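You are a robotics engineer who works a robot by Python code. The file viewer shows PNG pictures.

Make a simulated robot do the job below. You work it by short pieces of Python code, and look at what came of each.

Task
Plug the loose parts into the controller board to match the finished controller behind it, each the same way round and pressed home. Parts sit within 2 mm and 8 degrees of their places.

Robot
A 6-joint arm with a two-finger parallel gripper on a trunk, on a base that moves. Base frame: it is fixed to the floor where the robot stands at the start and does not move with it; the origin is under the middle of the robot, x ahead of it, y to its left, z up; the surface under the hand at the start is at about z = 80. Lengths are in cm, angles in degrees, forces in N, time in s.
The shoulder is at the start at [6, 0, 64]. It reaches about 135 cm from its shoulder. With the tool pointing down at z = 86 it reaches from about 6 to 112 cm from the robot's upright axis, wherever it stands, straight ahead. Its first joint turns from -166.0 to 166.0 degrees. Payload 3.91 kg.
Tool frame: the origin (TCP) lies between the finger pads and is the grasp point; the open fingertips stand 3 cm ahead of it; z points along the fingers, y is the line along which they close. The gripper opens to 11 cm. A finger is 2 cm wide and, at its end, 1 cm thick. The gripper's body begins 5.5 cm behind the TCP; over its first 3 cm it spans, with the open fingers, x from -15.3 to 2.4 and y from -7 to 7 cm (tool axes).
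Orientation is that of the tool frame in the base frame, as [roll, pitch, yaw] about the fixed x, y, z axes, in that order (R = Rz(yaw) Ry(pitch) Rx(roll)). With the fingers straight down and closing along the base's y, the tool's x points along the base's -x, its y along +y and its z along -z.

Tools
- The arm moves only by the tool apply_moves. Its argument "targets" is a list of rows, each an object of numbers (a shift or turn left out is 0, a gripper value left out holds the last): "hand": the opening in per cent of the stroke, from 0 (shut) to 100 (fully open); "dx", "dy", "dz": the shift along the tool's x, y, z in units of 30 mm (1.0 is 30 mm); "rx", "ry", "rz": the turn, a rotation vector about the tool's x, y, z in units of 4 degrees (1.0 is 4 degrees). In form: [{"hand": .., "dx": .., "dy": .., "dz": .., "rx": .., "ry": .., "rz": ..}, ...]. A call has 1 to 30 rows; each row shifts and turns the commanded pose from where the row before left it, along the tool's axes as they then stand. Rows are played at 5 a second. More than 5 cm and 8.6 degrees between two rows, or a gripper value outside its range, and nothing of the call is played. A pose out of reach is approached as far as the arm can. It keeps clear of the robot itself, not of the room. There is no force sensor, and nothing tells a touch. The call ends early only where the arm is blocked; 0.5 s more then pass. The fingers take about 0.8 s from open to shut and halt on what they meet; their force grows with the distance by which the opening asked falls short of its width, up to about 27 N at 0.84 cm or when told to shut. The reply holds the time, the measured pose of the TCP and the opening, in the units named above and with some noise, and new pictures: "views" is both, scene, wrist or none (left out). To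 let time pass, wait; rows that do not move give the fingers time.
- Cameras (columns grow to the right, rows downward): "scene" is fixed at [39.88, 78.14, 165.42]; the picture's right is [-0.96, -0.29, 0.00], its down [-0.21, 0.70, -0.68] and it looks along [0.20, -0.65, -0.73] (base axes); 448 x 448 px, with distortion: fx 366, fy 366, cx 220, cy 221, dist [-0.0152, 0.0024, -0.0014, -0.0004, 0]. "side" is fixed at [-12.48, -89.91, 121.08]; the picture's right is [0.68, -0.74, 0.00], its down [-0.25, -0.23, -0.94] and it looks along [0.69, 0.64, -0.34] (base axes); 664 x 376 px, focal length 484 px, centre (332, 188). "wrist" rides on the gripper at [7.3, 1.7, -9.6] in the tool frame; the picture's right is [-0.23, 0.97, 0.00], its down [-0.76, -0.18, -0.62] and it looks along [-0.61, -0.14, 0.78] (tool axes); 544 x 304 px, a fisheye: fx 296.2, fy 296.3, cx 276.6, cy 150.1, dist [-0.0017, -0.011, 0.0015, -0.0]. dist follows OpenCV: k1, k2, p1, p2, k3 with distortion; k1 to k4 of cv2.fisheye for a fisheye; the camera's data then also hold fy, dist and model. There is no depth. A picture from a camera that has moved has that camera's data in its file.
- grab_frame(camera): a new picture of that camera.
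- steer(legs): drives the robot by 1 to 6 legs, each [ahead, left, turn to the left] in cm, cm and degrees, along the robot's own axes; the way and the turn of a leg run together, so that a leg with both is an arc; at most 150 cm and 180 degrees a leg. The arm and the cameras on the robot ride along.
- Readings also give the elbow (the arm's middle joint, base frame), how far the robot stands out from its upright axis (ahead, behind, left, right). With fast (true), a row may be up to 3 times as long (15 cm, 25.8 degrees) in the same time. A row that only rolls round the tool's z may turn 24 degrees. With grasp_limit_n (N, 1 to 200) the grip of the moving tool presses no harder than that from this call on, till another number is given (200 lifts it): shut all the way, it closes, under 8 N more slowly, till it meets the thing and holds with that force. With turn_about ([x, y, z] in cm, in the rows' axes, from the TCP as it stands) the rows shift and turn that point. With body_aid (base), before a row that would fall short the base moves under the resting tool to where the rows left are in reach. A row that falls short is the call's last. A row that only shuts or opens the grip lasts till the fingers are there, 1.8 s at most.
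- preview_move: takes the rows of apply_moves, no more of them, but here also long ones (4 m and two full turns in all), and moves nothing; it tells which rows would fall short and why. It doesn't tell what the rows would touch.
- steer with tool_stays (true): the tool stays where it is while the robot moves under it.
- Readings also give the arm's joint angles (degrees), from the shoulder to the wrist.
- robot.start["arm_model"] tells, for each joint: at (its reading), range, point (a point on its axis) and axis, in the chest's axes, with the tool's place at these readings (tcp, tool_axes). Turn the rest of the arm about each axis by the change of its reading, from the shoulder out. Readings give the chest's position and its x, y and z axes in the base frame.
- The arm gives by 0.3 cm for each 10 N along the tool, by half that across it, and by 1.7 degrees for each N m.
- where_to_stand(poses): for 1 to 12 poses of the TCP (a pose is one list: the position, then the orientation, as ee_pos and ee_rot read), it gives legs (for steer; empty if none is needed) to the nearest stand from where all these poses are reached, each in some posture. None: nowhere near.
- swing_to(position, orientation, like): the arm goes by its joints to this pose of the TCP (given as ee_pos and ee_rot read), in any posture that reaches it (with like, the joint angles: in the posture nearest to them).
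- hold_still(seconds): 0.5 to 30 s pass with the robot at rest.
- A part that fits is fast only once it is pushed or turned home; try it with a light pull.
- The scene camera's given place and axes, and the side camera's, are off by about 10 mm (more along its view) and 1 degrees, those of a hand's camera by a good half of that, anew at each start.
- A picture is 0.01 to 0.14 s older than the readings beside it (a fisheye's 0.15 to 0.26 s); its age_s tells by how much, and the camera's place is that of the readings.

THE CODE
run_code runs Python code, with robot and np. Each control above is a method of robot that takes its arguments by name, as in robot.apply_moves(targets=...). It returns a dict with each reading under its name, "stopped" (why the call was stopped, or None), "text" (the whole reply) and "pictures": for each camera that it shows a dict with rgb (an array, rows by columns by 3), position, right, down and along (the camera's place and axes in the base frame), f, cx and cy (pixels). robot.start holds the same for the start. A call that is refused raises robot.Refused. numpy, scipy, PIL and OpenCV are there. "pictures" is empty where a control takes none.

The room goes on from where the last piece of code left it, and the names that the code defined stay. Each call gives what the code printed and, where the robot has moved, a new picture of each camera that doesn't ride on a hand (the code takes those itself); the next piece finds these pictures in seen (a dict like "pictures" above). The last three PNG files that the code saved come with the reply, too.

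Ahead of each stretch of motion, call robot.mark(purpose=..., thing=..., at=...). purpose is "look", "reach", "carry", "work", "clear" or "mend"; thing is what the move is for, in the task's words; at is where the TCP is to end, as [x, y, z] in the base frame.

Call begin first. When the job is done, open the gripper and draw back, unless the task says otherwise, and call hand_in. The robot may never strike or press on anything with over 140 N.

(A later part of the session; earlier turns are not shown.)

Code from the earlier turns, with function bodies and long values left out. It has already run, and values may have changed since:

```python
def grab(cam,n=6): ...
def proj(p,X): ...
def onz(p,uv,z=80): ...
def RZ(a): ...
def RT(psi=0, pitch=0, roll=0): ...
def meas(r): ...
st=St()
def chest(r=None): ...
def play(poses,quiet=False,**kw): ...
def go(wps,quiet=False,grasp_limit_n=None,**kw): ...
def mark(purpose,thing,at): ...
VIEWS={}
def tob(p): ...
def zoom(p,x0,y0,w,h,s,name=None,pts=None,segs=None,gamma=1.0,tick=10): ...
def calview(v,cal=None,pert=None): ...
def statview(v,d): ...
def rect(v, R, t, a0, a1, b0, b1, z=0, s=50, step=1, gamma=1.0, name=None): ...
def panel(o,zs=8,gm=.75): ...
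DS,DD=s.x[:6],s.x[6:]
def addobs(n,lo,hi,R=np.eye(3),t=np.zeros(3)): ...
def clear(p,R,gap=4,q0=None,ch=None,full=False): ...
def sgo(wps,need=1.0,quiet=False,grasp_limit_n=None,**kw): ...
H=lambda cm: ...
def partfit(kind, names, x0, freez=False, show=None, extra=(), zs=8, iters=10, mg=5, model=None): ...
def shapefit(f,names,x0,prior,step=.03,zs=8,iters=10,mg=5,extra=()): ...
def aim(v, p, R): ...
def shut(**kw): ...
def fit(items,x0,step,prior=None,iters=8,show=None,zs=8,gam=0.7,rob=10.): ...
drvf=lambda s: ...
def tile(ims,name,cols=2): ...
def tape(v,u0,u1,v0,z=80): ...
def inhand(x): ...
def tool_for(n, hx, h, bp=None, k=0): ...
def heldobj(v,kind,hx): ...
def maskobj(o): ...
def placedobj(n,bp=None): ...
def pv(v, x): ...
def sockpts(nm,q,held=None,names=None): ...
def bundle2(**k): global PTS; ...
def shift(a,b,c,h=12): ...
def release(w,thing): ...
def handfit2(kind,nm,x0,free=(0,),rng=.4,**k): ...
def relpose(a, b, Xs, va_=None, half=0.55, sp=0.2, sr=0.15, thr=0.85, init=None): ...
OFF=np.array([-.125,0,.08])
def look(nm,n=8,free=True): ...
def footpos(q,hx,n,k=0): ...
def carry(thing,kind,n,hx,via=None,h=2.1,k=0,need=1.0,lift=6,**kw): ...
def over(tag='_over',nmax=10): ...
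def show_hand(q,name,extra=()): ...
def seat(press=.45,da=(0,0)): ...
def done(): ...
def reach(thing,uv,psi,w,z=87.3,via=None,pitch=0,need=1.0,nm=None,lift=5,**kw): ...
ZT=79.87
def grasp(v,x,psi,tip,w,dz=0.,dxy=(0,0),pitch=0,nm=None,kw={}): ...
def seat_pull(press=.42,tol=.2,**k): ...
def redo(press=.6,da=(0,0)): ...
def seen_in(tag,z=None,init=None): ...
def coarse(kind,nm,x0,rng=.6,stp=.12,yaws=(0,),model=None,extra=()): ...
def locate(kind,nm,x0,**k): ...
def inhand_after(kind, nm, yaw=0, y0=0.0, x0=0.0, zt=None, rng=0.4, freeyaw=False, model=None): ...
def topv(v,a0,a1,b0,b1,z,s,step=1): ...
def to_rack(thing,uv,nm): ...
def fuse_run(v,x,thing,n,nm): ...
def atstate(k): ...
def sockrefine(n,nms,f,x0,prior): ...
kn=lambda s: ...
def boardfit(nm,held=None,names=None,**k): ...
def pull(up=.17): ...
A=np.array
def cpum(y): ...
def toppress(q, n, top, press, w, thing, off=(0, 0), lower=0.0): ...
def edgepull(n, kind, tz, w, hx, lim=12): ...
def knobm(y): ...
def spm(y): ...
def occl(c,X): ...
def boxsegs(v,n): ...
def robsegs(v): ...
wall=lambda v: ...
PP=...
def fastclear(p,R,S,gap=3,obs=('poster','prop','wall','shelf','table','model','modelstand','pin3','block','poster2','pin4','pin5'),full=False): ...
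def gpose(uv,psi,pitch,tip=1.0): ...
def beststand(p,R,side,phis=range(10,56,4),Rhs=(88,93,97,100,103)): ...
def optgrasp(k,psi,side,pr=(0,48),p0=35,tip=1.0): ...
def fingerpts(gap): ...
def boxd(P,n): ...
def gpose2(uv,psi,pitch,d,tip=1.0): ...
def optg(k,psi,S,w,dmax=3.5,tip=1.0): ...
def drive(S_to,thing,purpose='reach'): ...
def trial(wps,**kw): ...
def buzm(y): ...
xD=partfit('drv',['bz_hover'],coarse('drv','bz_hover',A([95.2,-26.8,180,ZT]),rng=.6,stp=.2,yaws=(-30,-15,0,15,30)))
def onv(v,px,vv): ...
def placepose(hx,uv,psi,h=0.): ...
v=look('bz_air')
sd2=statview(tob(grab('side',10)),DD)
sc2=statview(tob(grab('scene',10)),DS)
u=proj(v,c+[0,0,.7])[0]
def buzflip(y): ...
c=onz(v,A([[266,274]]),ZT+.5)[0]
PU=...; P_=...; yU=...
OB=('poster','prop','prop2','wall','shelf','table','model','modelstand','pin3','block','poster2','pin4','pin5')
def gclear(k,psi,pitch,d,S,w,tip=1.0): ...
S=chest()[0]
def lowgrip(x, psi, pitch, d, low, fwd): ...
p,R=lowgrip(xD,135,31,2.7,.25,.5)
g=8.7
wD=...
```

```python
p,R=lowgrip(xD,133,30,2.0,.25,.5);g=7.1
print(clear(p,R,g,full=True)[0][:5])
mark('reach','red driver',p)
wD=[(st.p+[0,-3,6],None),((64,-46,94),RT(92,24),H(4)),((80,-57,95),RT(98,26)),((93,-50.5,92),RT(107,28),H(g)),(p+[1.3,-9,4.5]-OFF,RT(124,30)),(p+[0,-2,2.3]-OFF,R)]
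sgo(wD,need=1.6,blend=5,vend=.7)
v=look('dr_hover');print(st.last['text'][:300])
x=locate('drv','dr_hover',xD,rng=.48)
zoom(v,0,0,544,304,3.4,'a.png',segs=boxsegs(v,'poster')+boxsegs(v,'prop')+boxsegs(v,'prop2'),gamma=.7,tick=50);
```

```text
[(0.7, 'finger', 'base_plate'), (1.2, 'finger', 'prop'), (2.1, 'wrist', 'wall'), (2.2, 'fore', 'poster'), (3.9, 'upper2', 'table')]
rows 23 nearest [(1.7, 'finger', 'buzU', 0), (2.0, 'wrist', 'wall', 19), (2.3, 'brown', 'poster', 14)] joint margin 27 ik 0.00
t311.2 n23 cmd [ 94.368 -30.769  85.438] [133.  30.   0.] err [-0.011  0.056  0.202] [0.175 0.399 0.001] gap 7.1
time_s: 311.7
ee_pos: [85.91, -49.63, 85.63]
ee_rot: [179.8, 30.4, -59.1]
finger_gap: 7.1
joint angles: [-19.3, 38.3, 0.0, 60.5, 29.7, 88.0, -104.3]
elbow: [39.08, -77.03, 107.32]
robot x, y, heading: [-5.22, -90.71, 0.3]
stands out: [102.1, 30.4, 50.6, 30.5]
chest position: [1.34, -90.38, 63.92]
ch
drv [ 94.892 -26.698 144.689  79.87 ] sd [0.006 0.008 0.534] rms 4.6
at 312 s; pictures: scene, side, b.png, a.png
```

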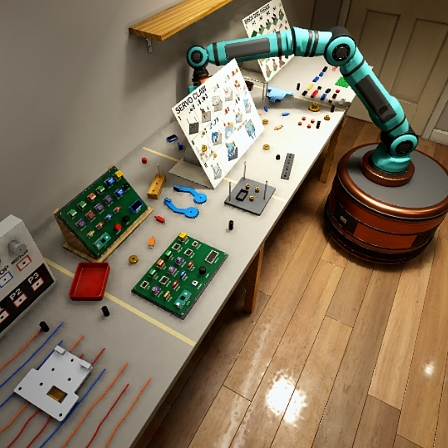

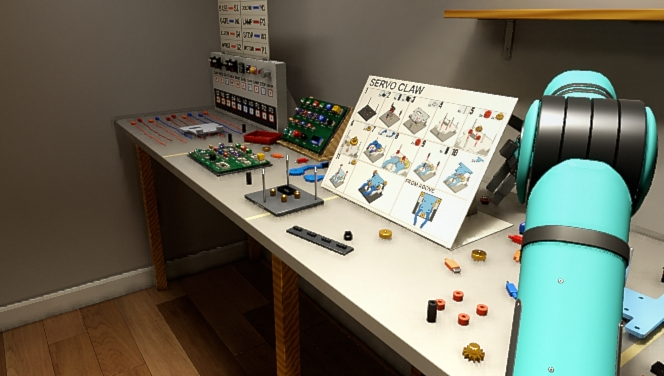

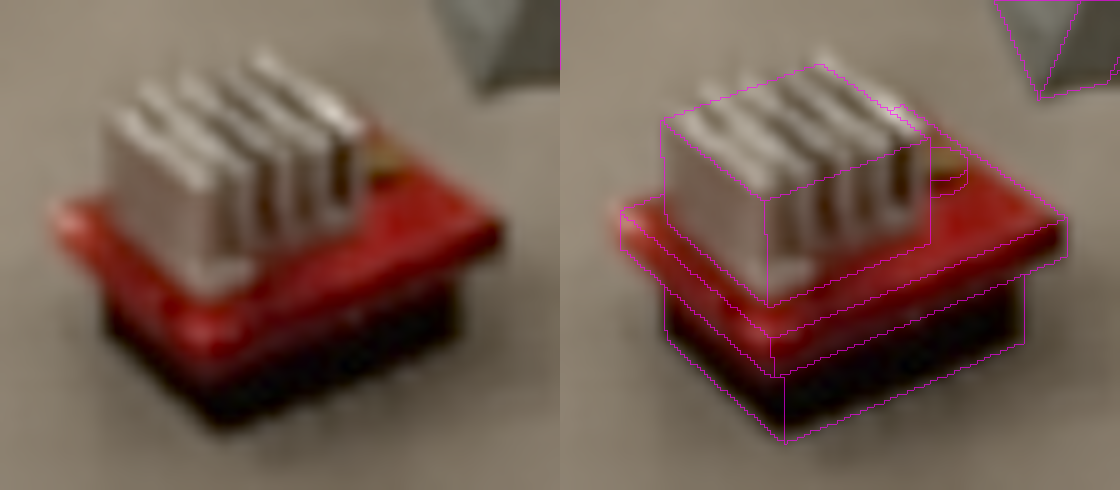

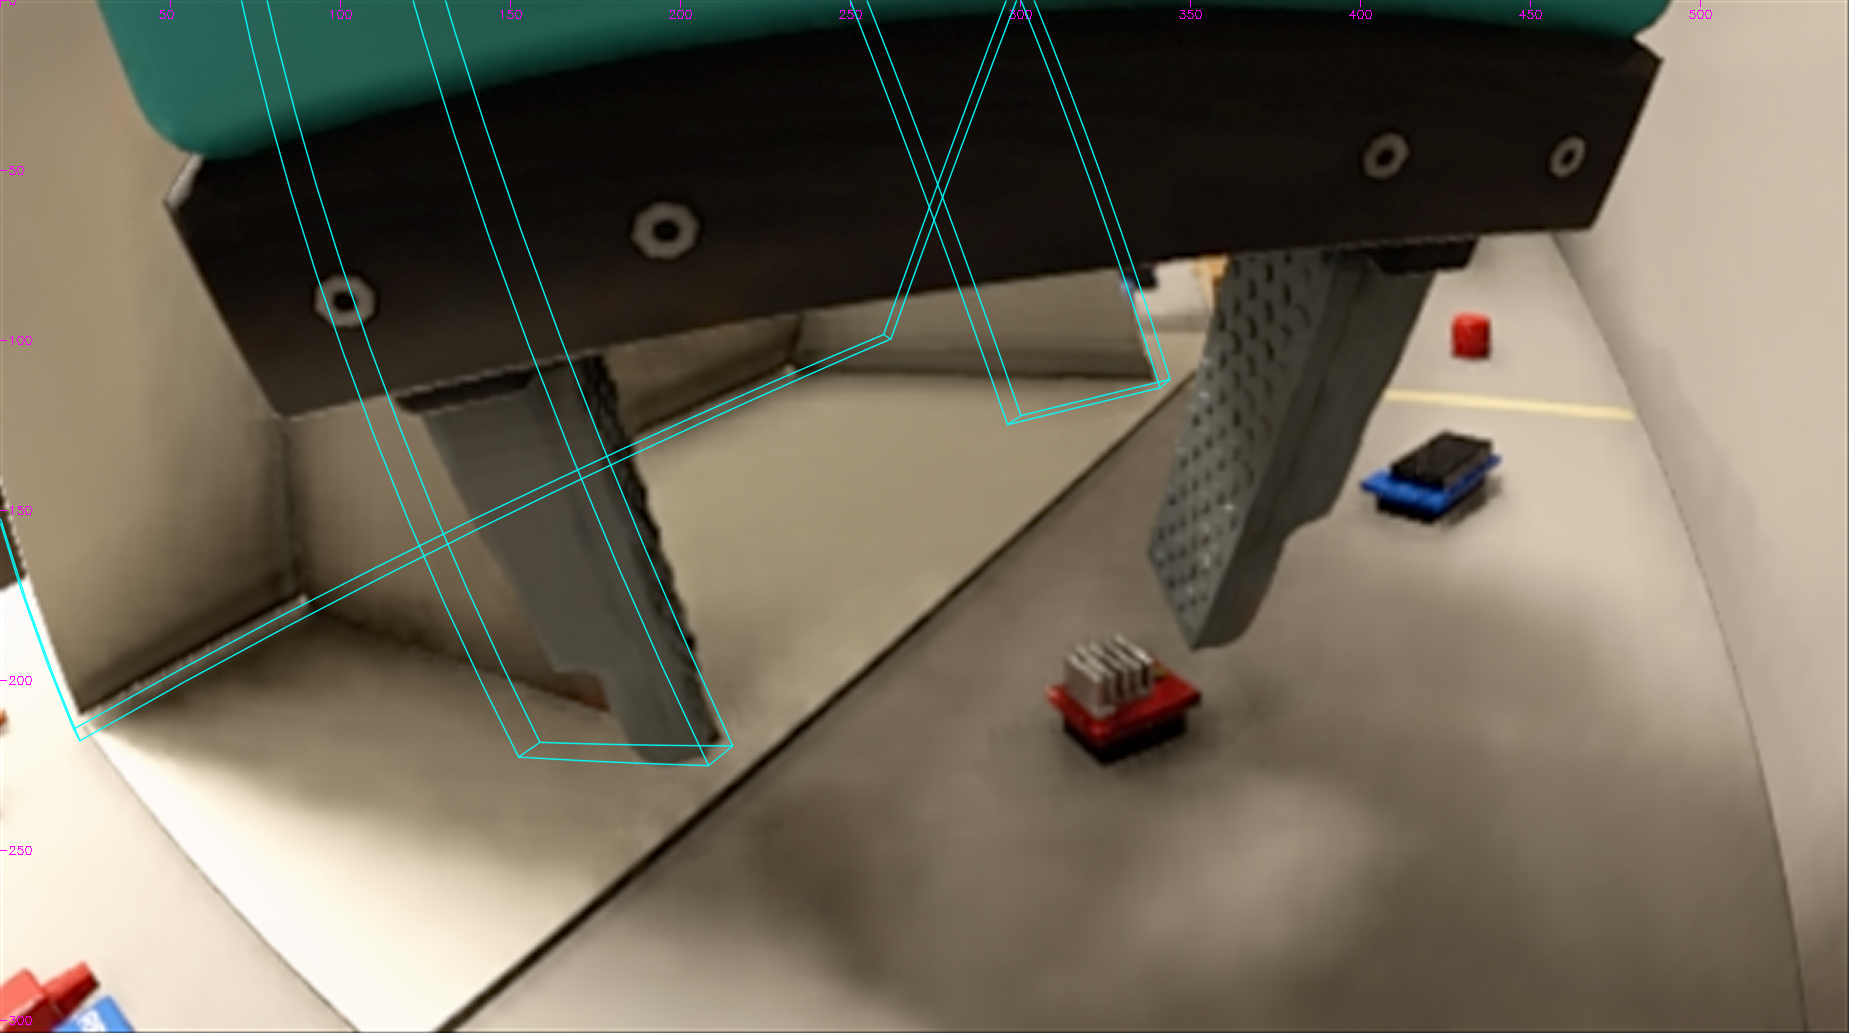

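```python
def slowshut(w_end,step=1.5,**kw):
    g=st.hand*.11;gs=list(np.arange(g-step,w_end,-step))
    if gs: play([(st.p,st.R,H(a)) for a in gs]+[(st.p,st.R,0.)]*3,**kw)
    else: shut(**kw)
xD=x
p,R=lowgrip(xD,133,30,2.0,.22,.5);pc,Rc=aim(v,p,R)
sgo([(pc+[0,-.25,1.6],Rc),(pc,Rc)],need=.5,acc=1.0,vend=.5,blend=.8)
slowshut(1.9)
v=look('dr_grip')
hx=inhand_after('drv','dr_grip',yaw=0,x0=-.5,rng=.5,freeyaw=True)
tile([zoom(v,235,150,90,80,11,gamma=.55)],'a.png')
```

```text
rows 5 nearest [(0.6, 'finger', 'base_plate', 4), (1.1, 'finger', 'prop', 4), (2.1, 'fore', 'poster', 2)] joint margin 27 ik 0.00
t313.1 n5 cmd [ 94.23  -28.818  83.107] [133.092  29.625   0.169] err [-0.158  0.221  0.033] [-0.005  0.262 -0.192] gap 7.1
t315.2 n6 cmd [ 94.23  -28.818  83.107] [133.092  29.625   0.169] err [0.046 0.173 0.133] [-0.123  0.388 -0.092] gap 1.98
in hand [-0.589  0.    -1.864  3.518 29.625] slide [-0.256 -1.864] tips over foot 0.74 rms 4.9 gap 1.98
at 316 s; pictures: scene, side, c.png, a.png
```

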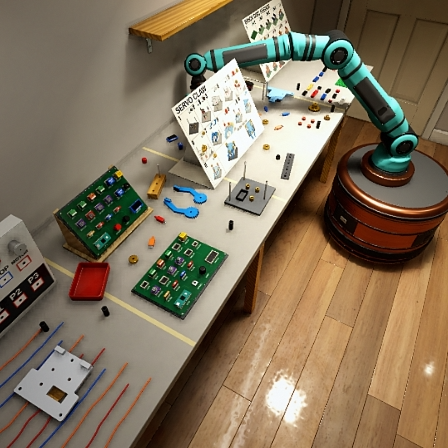

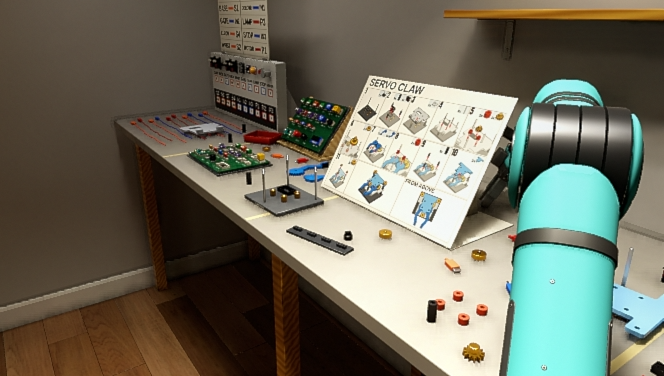

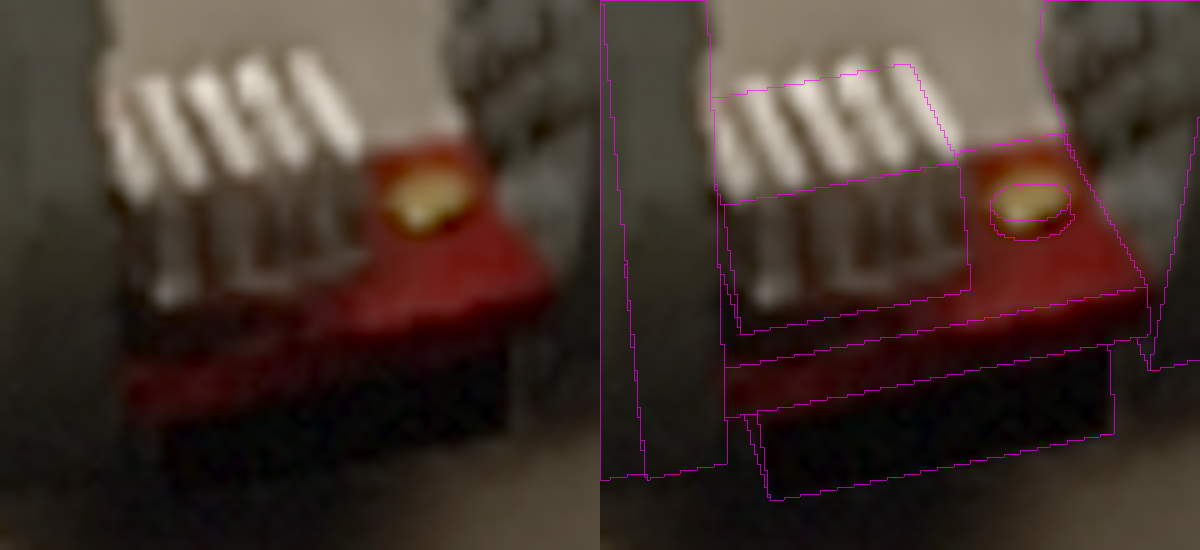

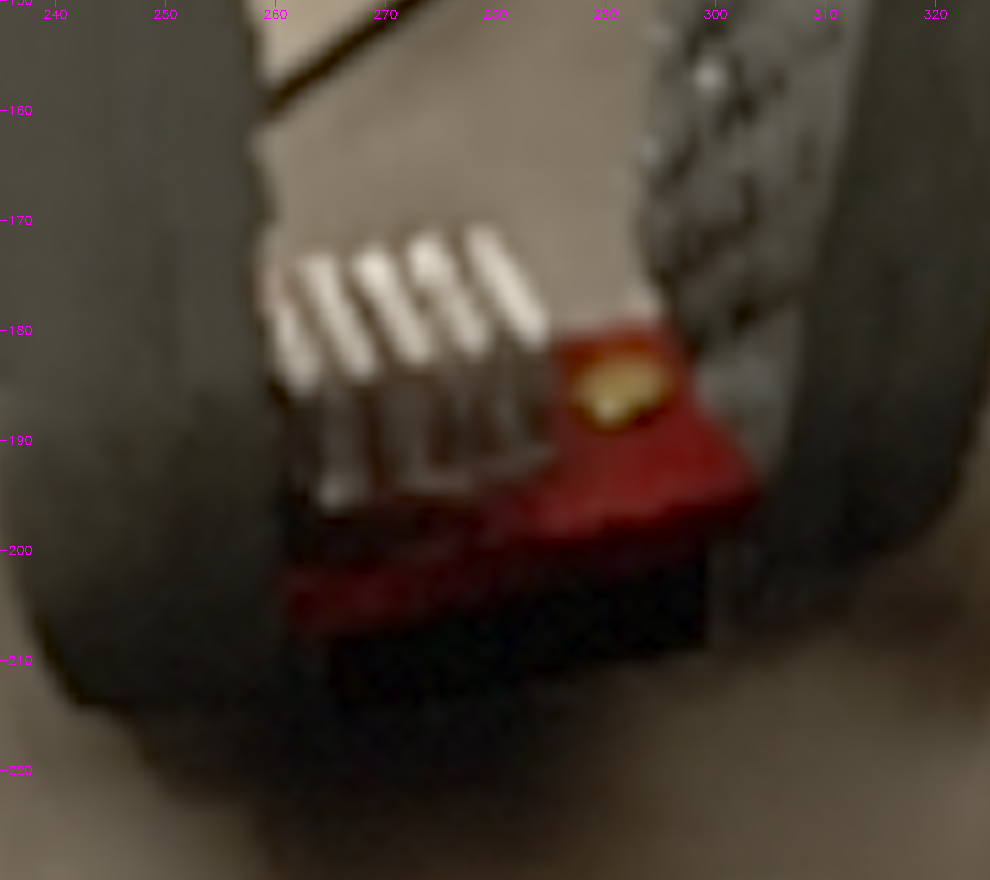

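```python
hD=hx.copy();hD[2]=0
p,R=placepose(hD,(57.5,-34),90);mark('carry','red driver',p)
wps=[(st.p+[0,-.6,2.5],None),(st.p+[1.3,-9,4.5],RT(124,30)),((93,-50.5,92),RT(107,29.6)),((80,-57,94),RT(98,29.6)),((62,-48,90),R),(p+[0,-1.5,4],R),(p+[0,0,1.5],R)]
sgo(wps,need=1.5,blend=5,vend=.8)
v=look('dr_air');print(shift('dr_grip','dr_air',(278,185),14))
tile([zoom(VIEWS[k],235,150,90,80,10,gamma=.55) for k in('dr_grip','dr_air')],'a.png')
```

```text
rows 21 nearest [(2.1, 'fore', 'poster', 0), (2.2, 'wrist', 'wall', 0), (2.4, 'brown', 'poster', 5)] joint margin 28 ik 0.00
t320.4 n21 cmd [ 57.625 -35.227  84.639] [90.    29.625  0.   ] err [-0.16   0.025  0.361] [-0.025  0.348  0.098] gap 1.98
(np.float64(1.25), np.float64(-0.25), 0.8)
at 321 s; pictures: scene, side, a.png
```

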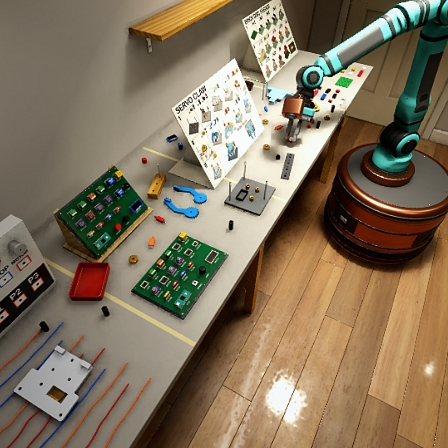

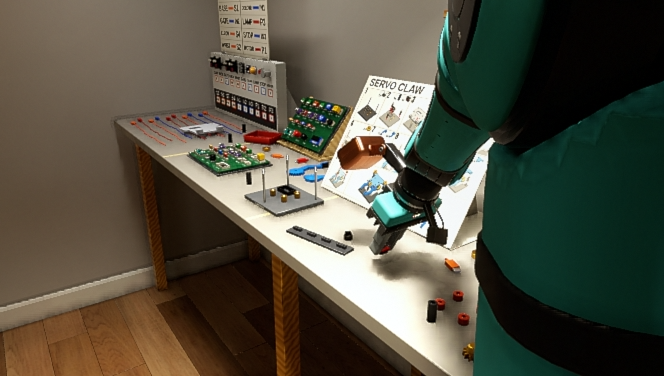

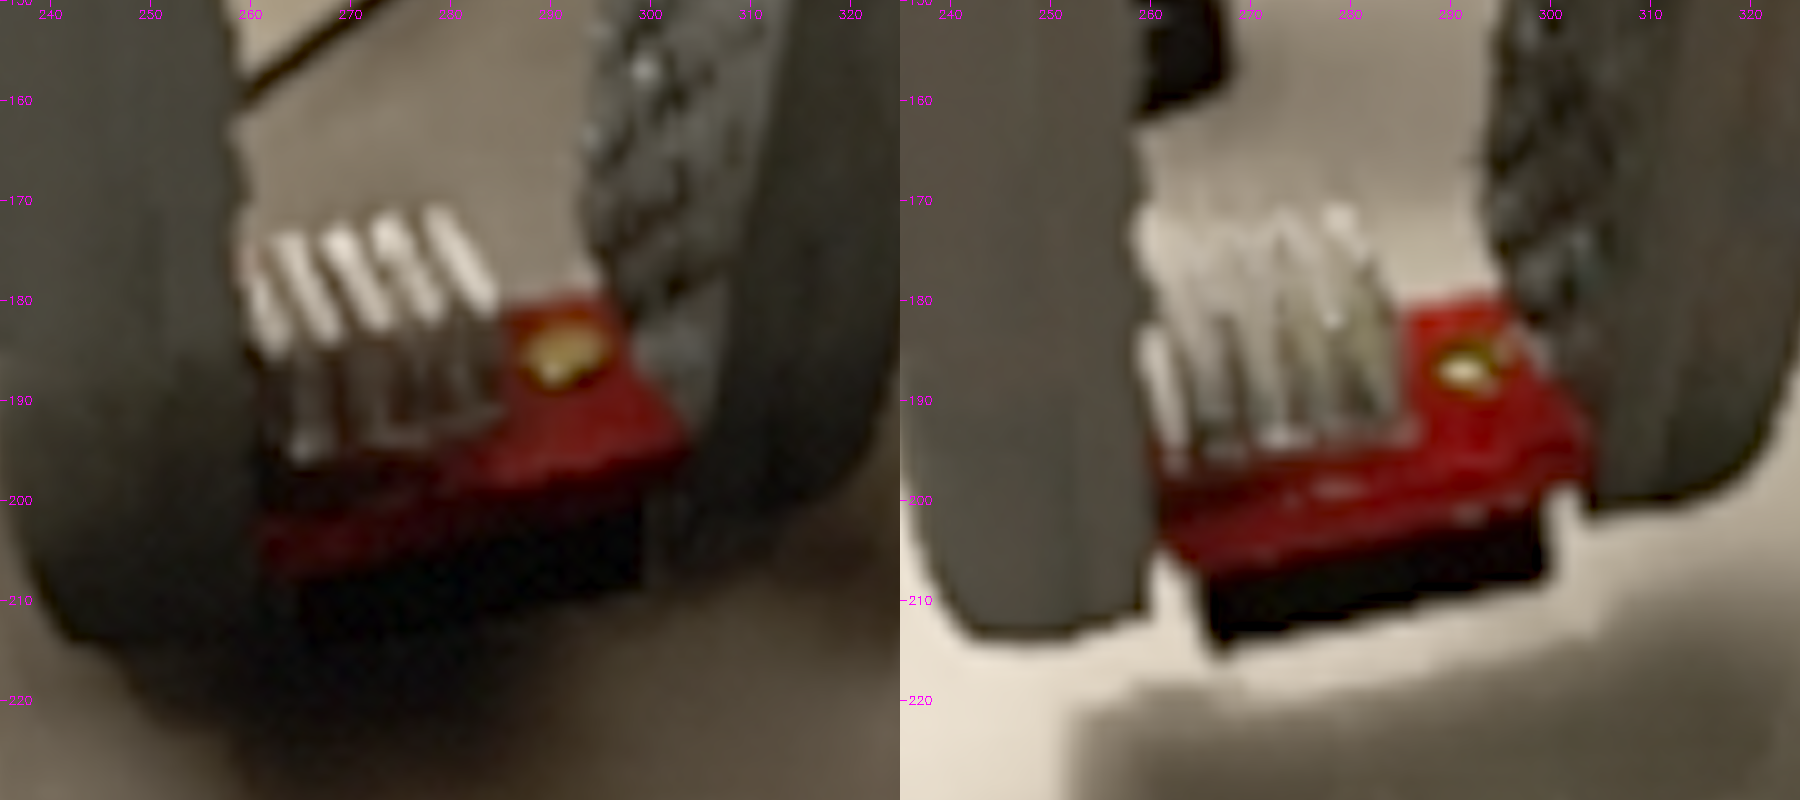

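```python
def setdown(hx,thing,extra=.04,open_=.9):
    mp,mR=meas(st.last);zt=(np.mean([l[3][2]-l[1][2] for l in st.log[-1:]]+[mp[2]-st.p[2]]))+st.p[2]
    foot=zt+(st.R@inhand(hx)[1])[2];dz=foot-ZT+extra;print('foot over table %.2f'%(foot-ZT))
    go([(st.p-[0,0,dz],None)],acc=.7,vend=.3,quiet=True);release(st.last['finger_gap']+open_,thing)
setdown(hD,'red driver')
v=look('dr_down');xD2=partfit('drv',['dr_down'],[57.5,-34,90,ZT],show='b.png')
xT=A([94.8,-20.3,43.6,ZT])
for psi,pitch,d in((123,45,3),(123,43,2.5),(120,44,2.2),(120,46,2.5),(125,43,3)):
    p,R=lowgrip(xT,psi,pitch,d,.45,.7);g=2*d+1.27+1.3
    print(psi,pitch,d,clear(p,R,g,full=True)[0][:5],'| hover',clear(p+[0,-2,2.3],R,g)[0][:2],'| up',clear(p+[0,0,1.7],R,g)[0][:2])
```

```text
foot over table 1.77
drv [ 57.468 -34.218  89.391  79.87 ] sd [0.004 0.009 0.308] rms 6.2
123 45 3 [(0.2, 'finger', 'base_plate'), (2.1, 'fore', 'poster'), (2.5, 'finger', 'prop'), (2.7, 'cam', 'table'), (2.7, 'wrist', 'wall')] | hover [(1.6, 'finger', 'prop'), (2.5, 'finger', 'base_plate')] | up [(1.8, 'fore', 'poster'), (1.9, 'finger', 'base_plate')]
123 43 2.5 [(0.2, 'finger', 'base_plate'), (1.6, 'fore', 'poster'), (2.6, 'wrist', 'wall'), (3.2, 'cam', 'table'), (3.4, 'upper2', 'table')] | hover [(2.4, 'fore', 'poster'), (2.5, 'finger', 'base_plate')] | up [(1.2, 'fore', 'poster'), (1.9, 'finger', 'base_plate')]
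120 44 2.2 [(0.2, 'finger', 'base_plate'), (1.7, 'fore', 'poster'), (2.9, 'cam', 'table'), (2.9, 'wrist', 'wall'), (3.6, 'rail', 'prop')] | hover [(2.5, 'finger', 'base_plate'), (2.6, 'fore', 'poster')] | up [(1.4, 'fore', 'poster'), (1.9, 'finger', 'base_plate')]
120 46 2.5 [(0.2, 'finger', 'base_plate'), (2.3, 'fore', 'poster'), (2.4, 'cam', 'table'), (3.0, 'wrist', 'wall'), (3.3, 'finger', 'prop')] | hover [(2.5, 'finger', 'base_plate'), (2.5, 'finger', 'prop')] | up [(1.9, 'finger', 'base_plate'), (1.9, 'fore', 'poster')]
125 43 3 [(0.2, 'finger', 'base_plate'), (1.6, 'fore', 'poster'), (2.5, 'wrist', 'wall'), (2.6, 'finger', 'prop'), (3.2, 'cam', 'table')] | hover [(1.6, 'finger', 'prop'), (2.5, 'finger', 'base_plate')] | up [(1.3, 'fore', 'poster'), (1.9, 'finger', 'base_plate')]
at 323 s; pictures: scene, side, b.png
```

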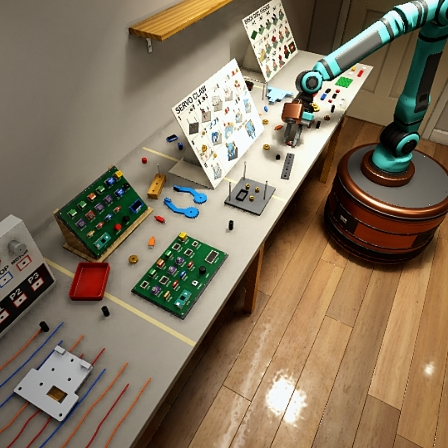

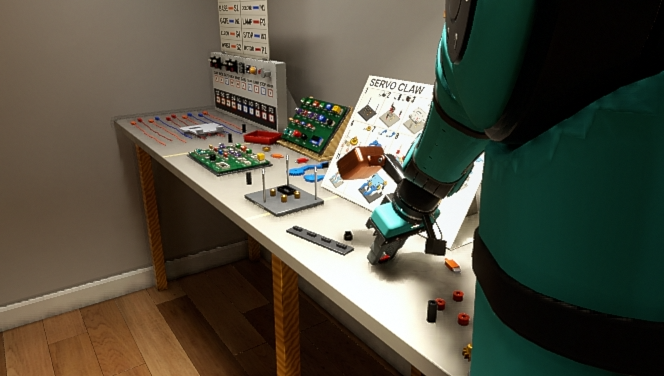

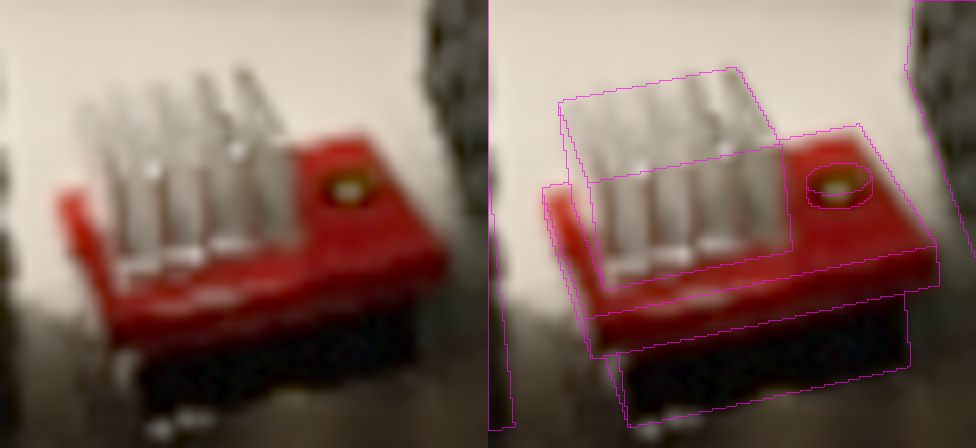

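```python
addobs('relB',(86.6,-43.4,80),(88.8,-41.2,82.2))
p,R=lowgrip(xT,122,46.5,2.6,.55,.7);g=7.8
print(clear(p,R,g,full=True)[0][:5]);mark('reach','green terminal',p)
wT=[(st.p+[0,-1.5,4],None),((65,-48,92),RT(93,32),H(4)),((80,-56,94),RT(98,37)),((93,-47,91),RT(106,42),H(g)),(p+[2,-12,4]-OFF,RT(116,46.5)),(p+[.8,-2,1.5]-OFF,R)]
sgo(wT,need=1.4,blend=5,vend=.7)
v=look('g3_hover');print(st.last['text'][:300])
x=locate('term','g3_hover',xT,rng=.72)
zoom(v,0,0,544,304,3.4,'a.png',segs=boxsegs(v,'poster')+boxsegs(v,'prop')+boxsegs(v,'prop2'),gamma=.7,tick=50);
```

```text
[(0.3, 'finger', 'base_plate'), (2.4, 'cam', 'table'), (2.5, 'fore', 'poster'), (2.5, 'wrist', 'wall'), (3.2, 'finger', 'prop')]
rows 21 nearest [(1.5, 'wrist', 'wall', 20), (1.7, 'finger', 'base_plate', 20), (2.0, 'finger', 'prop', 17)] joint margin 31 ik 0.00
t327.7 n21 cmd [ 94.302 -24.93   84.63 ] [122.   46.5   0. ] err [-0.071  0.15   0.09 ] [-0.132  0.403  0.036] gap 7.83
time_s: 328.2
ee_pos: [87.01, -43.81, 84.68]
ee_rot: [179.4, 46.7, -70.4]
finger_gap: 7.83
joint angles: [-19.5, 40.2, 0.0, 61.8, 47.2, 82.1, -98.9]
elbow: [40.45, -76.25, 106.33]
robot x, y, heading: [-5.22, -90.71, 0.3]
stands out: [102.8, 30.4, 52.9, 30.5]
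chest position: [1.34, -90.36, 63.79]
ch
term [ 94.596 -20.099  44.25   79.87 ] sd [0.005 0.011 0.464] rms 5.0
at 328 s; pictures: scene, side, b.png, a.png
```

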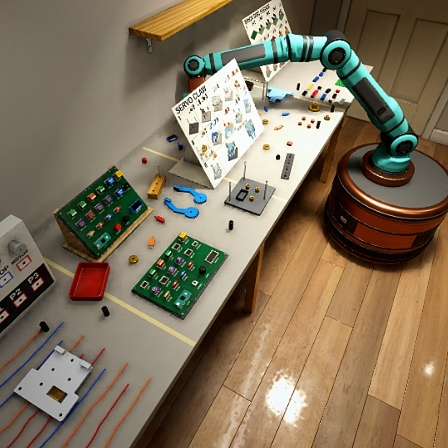

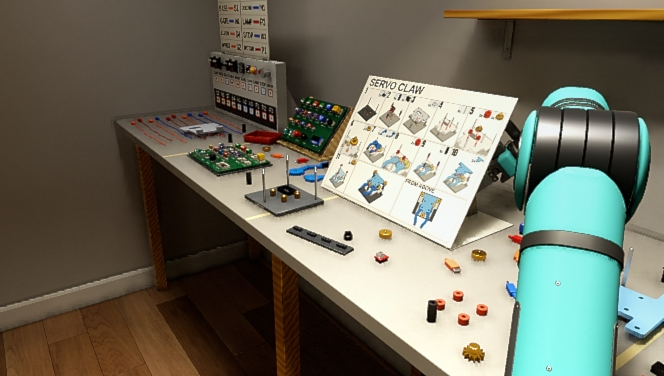

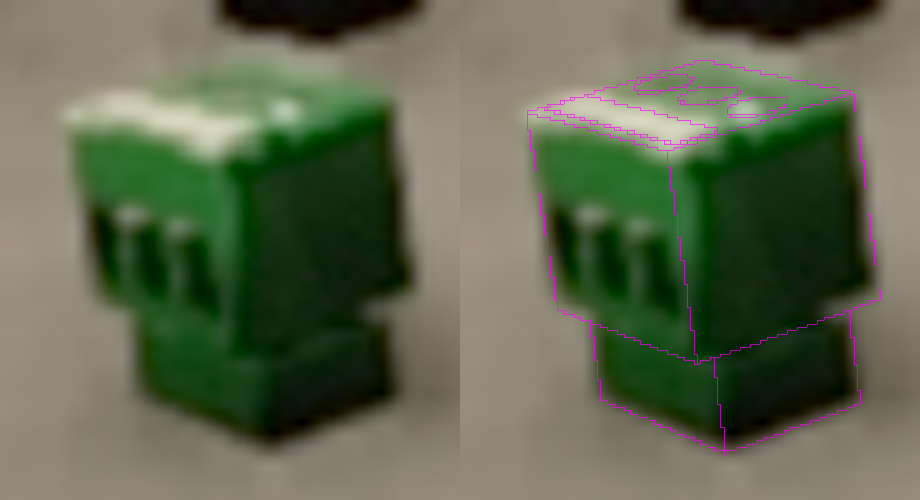

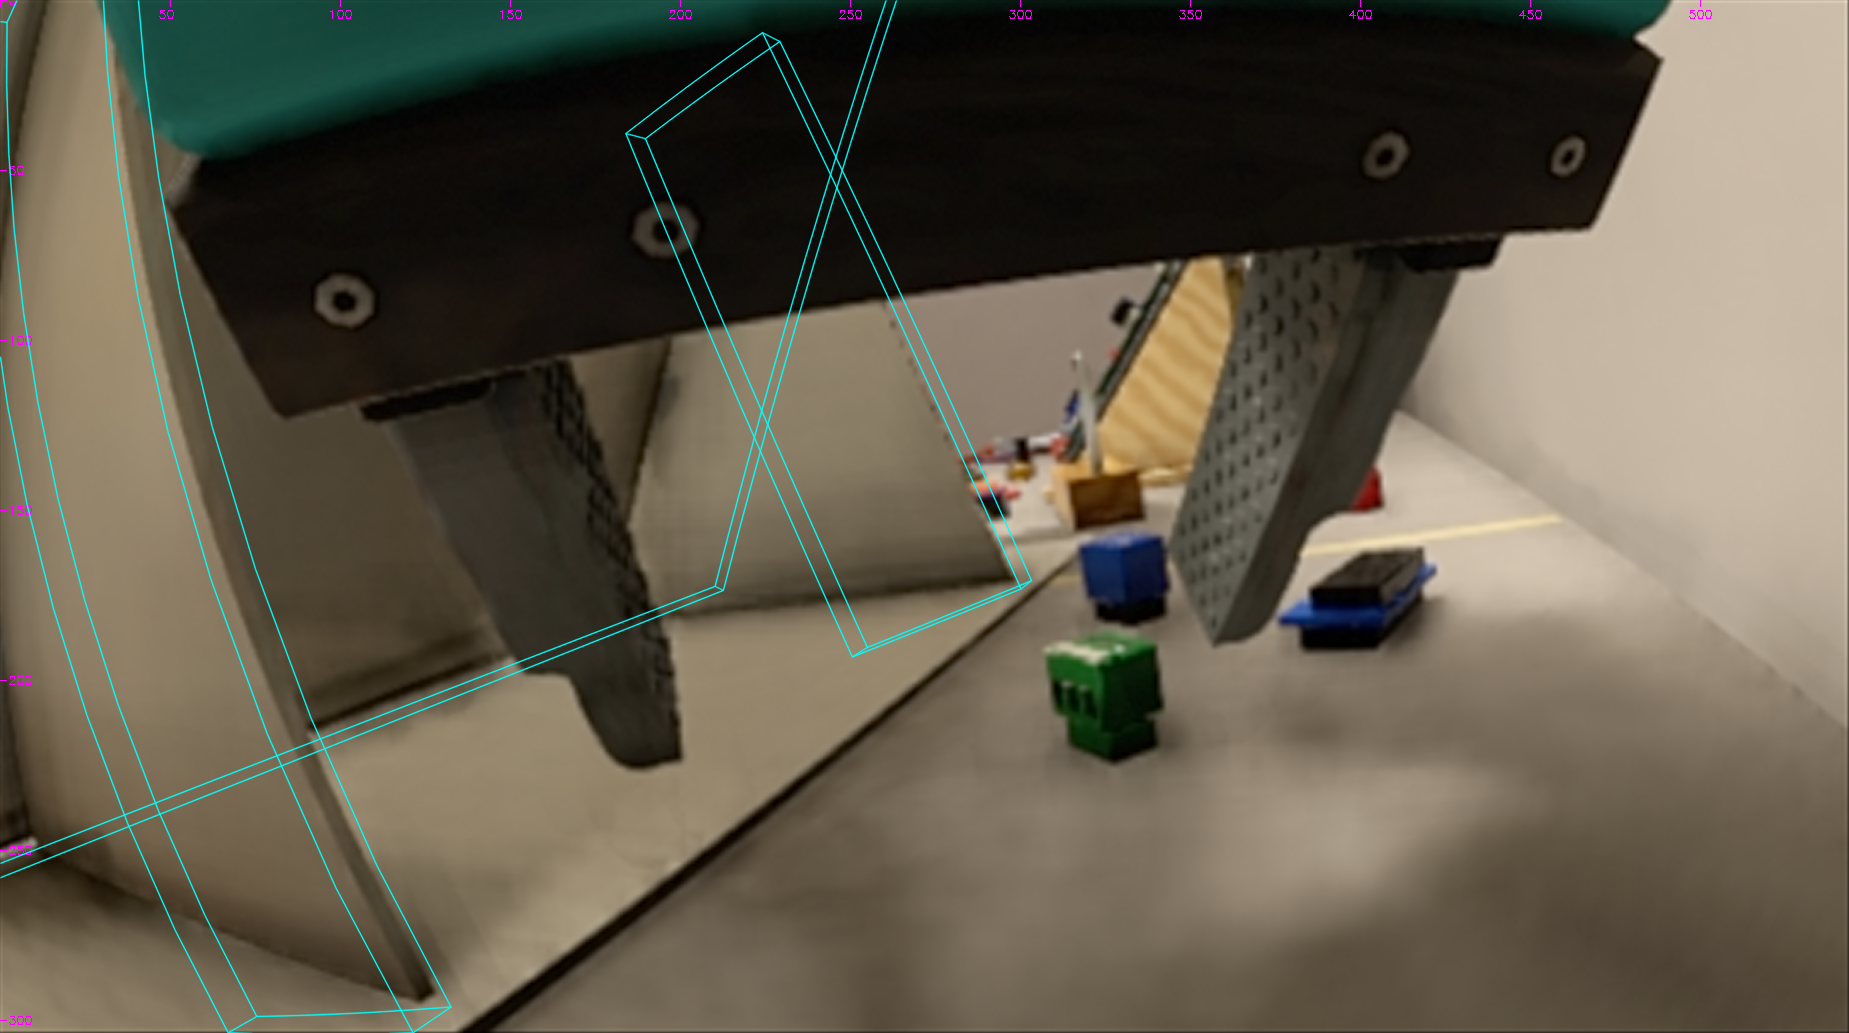

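```python
xT=A([94.66,-20.17,44.2,ZT])
p,R=lowgrip(xT,122,46.5,2.6,.5,.7);pc,Rc=aim(v,p,R)
sgo([(pc,Rc)],need=.15,acc=.9,vend=.45)
slowshut(1.2,step=1.4)
v=look('g3_grip')
hx=inhand_after('term','g3_grip',yaw=-90,x0=-.7,rng=.6,freeyaw=True)
tile([zoom(v,235,150,90,80,11,gamma=.55)],'a.png')
```

```text
rows 4 nearest [(0.1, 'finger', 'base_plate', 3), (1.8, 'wrist', 'wall', 0), (2.2, 'cam', 'table', 3)] joint margin 34 ik 0.00
Traceback (most recent call last):
  File "code142", line 3, in <module>
    sgo([(pc,Rc)],need=.15,acc=.9,vend=.45)
    ~~~^^^^^^^^^^^^^^^^^^^^^^^^^^^^^^^^^^^^
  File "code23", line 45, in sgo
    assert d>=need and jm>2 and e<.05,'path too close'
           ^^^^^^^^^^^^^^^^^^^^^^^^^^
AssertionError: path too close
at 328 s; pictures: none, as the robot has not moved
```

```python
p,R=lowgrip(xT,122,46.5,2.6,.56,.7);pc,Rc=aim(v,p,R)
sgo([(pc,Rc)],need=.1,acc=.9,vend=.45)
slowshut(1.2,step=1.4)
v=look('g3_grip')
hx=inhand_after('term','g3_grip',yaw=-90,x0=-.7,rng=.6,freeyaw=True)
tile([zoom(v,235,150,90,80,11,gamma=.55)],'a.png')
```

```text
rows 4 nearest [(0.2, 'finger', 'base_plate', 3), (1.8, 'wrist', 'wall', 0), (2.3, 'cam', 'table', 3)] joint margin 34 ik 0.00
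t329.4 n4 cmd [ 93.364 -22.843  83.116] [122.02   46.369   0.313] err [-0.159  0.197  0.024] [-0.043  0.507 -0.019] gap 7.83
t331.3 n7 cmd [ 93.364 -22.843  83.116] [122.02   46.369   0.313] err [-0.127  0.193  0.074] [ 0.018  0.221 -0.009] gap 1.18
in hand [ -1.431   0.    -89.909   3.366  46.369] slide [-0.722  0.091] tips over foot 1.29 rms 3.6 gap 1.18
at 332 s; pictures: scene, side, c.png, a.png
```

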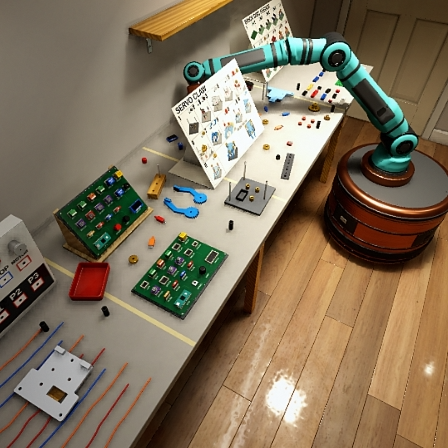

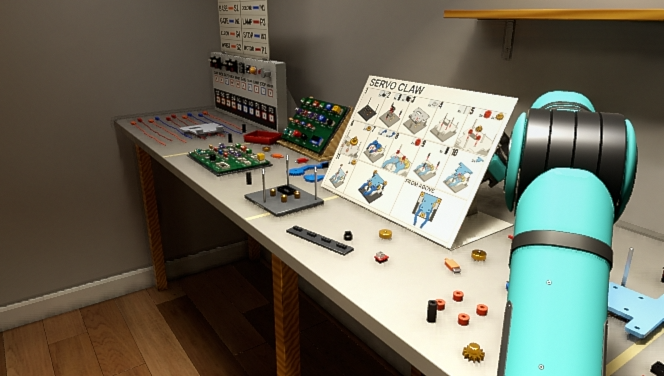

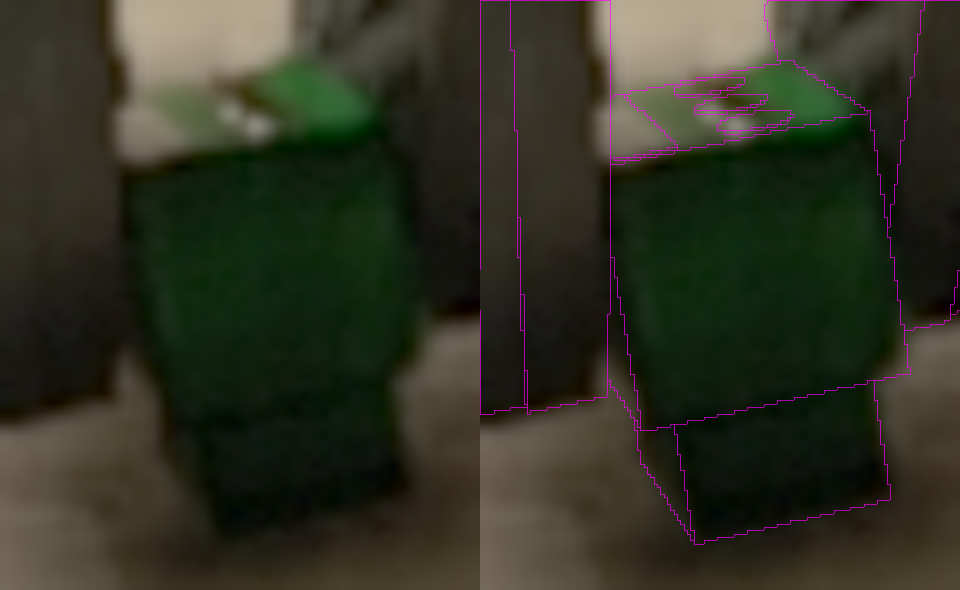

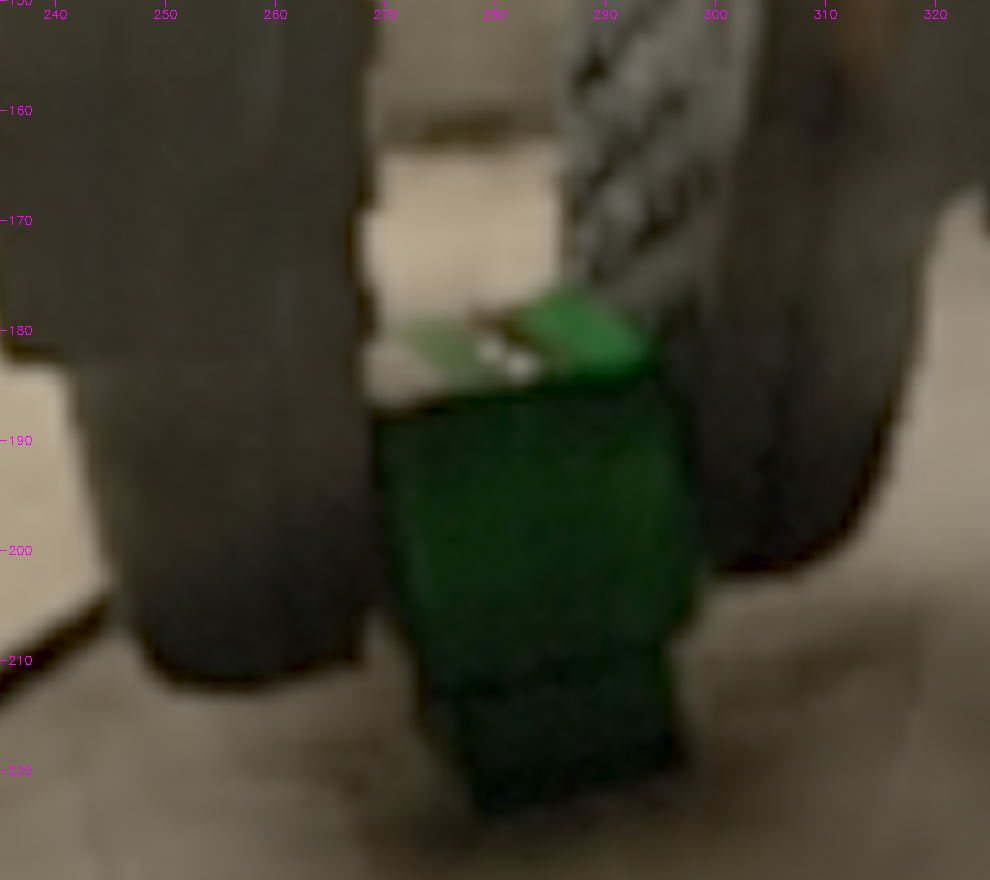

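```python
addobs('drvR',(56.3,-35.2,80),(58.6,-33.2,81.6));addobs('wheel',(63.1,-28.6,80),(65.9,-25.8,81.3));addobs('strip',(49.5,-29,80),(56.3,-13.3,80.9));addobs('clawbase',(51,-7.2,80),(65.5,8.5,81.0))
hT=hx.copy();hT[2]=-90
p,R=placepose(hT,(59.5,-13.5),90);mark('carry','green terminal',p)
wps=[(st.p+[.3,-1.5,1.6],None),(st.p+[2,-12,4.5],RT(116,46.4)),((93,-47,91),RT(106,46.4)),((80,-56,94.5),RT(98,46.4)),((63,-46,91),R),(p+[0,-4,5],R),(p+[0,0,1.5],R)]
sgo(wps,need=1.2,blend=5,vend=.8)
v=look('g3_air');print(st.last['finger_gap'])
tile([zoom(VIEWS[k],235,150,90,80,10,gamma=.55) for k in('g3_grip','g3_air')],'a.png')
```

```text
rows 25 nearest [(1.0, 'wrist', 'poster2', 9), (2.2, 'wrist', 'wall', 2), (2.5, 'finger', 'strip', 24)] joint margin 29 ik 0.00
Traceback (most recent call last):
  File "code144", line 5, in <module>
    sgo(wps,need=1.2,blend=5,vend=.8)
    ~~~^^^^^^^^^^^^^^^^^^^^^^^^^^^^^^
  File "code23", line 45, in sgo
    assert d>=need and jm>2 and e<.05,'path too close'
           ^^^^^^^^^^^^^^^^^^^^^^^^^^
AssertionError: path too close
at 332 s; pictures: none, as the robot has not moved
```

```python
wps=[(st.p+[.3,-1.5,1.6],None),(st.p+[2,-12,4.5],RT(116,46.4)),((93,-45,90.5),RT(106,46.4)),((80,-51.5,93),RT(98,46.4)),((63,-44,90.5),R),(p+[0,-4,5],R),(p+[0,0,1.5],R)]
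sgo(wps,need=1.2,blend=5,vend=.8)
v=look('g3_air');print(st.last['finger_gap'])
tile([zoom(VIEWS[k],235,150,90,80,10,gamma=.55) for k in('g3_grip','g3_air')],'a.png')
```

```text
rows 24 nearest [(1.8, 'brown', 'poster', 6), (2.2, 'wrist', 'wall', 2), (2.5, 'finger', 'strip', 23)] joint margin 30 ik 0.00
t337.2 n24 cmd [ 59.625 -14.949  84.649] [90.    46.369  0.   ] err [-0.115  0.088  0.331] [-0.069  0.207  0.217] gap 1.18
1.18
at 338 s; pictures: scene, side, a.png
```

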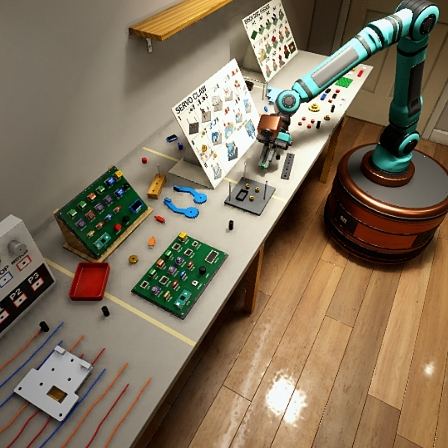

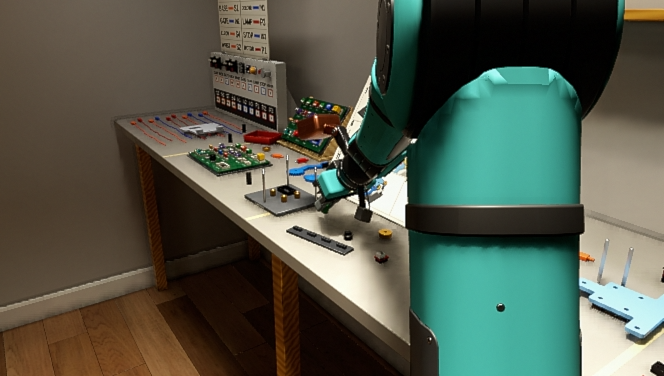

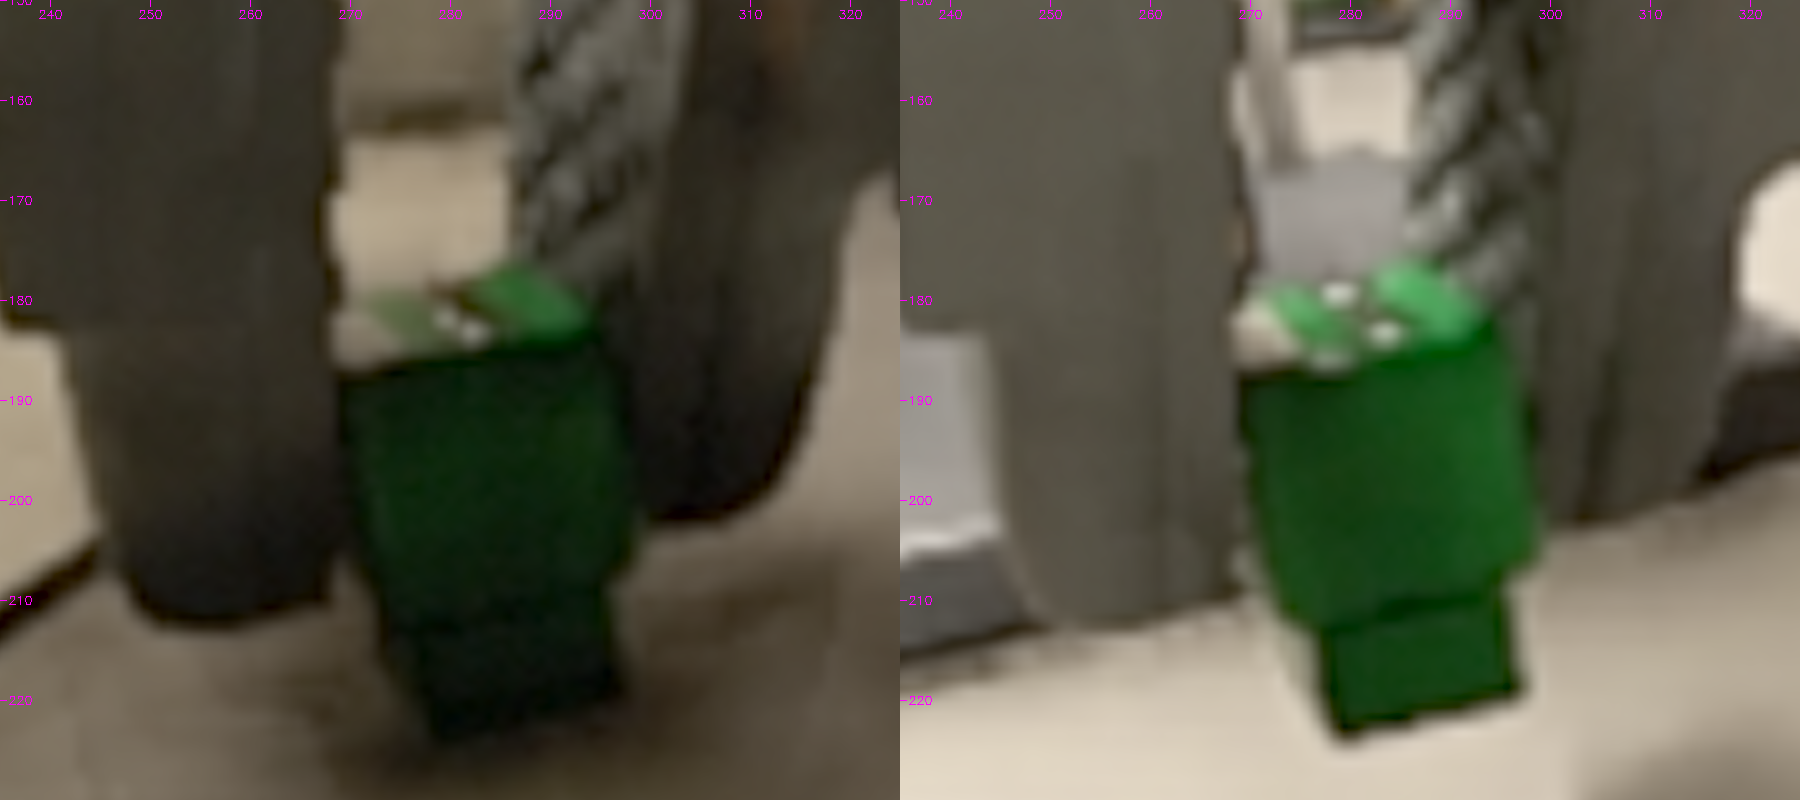

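```python
print(clear(st.p-[0,0,1.5],st.R,2)[0])
setdown(hT,'green terminal')
v=look('g3_down');xT2=partfit('term',['g3_down'],[59.5,-13.5,0,ZT],show='b.png')
out=[]
for nm in('kb_hover','kb_grip','R0'):
  for th in(5,95):
    xx=partfit('rel',[nm],coarse('rel',nm,A([87.7,-42.2,th,ZT]),rng=.6,stp=.2,yaws=(-10,0,10)));out.append(panel(fit.out[0],11)[1])
vv=calview(VIEWS['kb_hover']);out.append(rect(vv,np.eye(3),np.zeros(3),86,89.5,-44,-40.5,z=ZT+2.2,s=110,gamma=.8))
tile(out,'a.png',cols=4)
```

```text
[(1.2, 'finger', 'strip'), (1.4, 'cam', 'strip'), (2.4, 'cam', 'table')]
foot over table 1.75
term [ 59.356 -13.918   0.29   79.87 ] sd [0.005 0.016 0.47 ] rms 7.7
rel [ 87.725 -42.228  14.793  79.87 ] sd [0.018 0.02  1.209] rms 6.3
rel [ 87.821 -42.152  94.356  79.87 ] sd [0.013 0.008 0.573] rms 5.7
rel [ 87.823 -42.207  13.015  79.87 ] sd [0.02  0.018 1.279] rms 6.7
rel [ 87.934 -42.108  94.333  79.87 ] sd [0.018 0.008 0.548] rms 6.1
rel [ 87.87  -41.782  -4.202  79.87 ] sd [0.018 0.022 1.499] rms 6.8
rel [ 87.964 -41.74   93.911  79.87 ] sd [0.016 0.015 1.431] rms 6.0
at 340 s; pictures: scene, side, b.png, a.png
```

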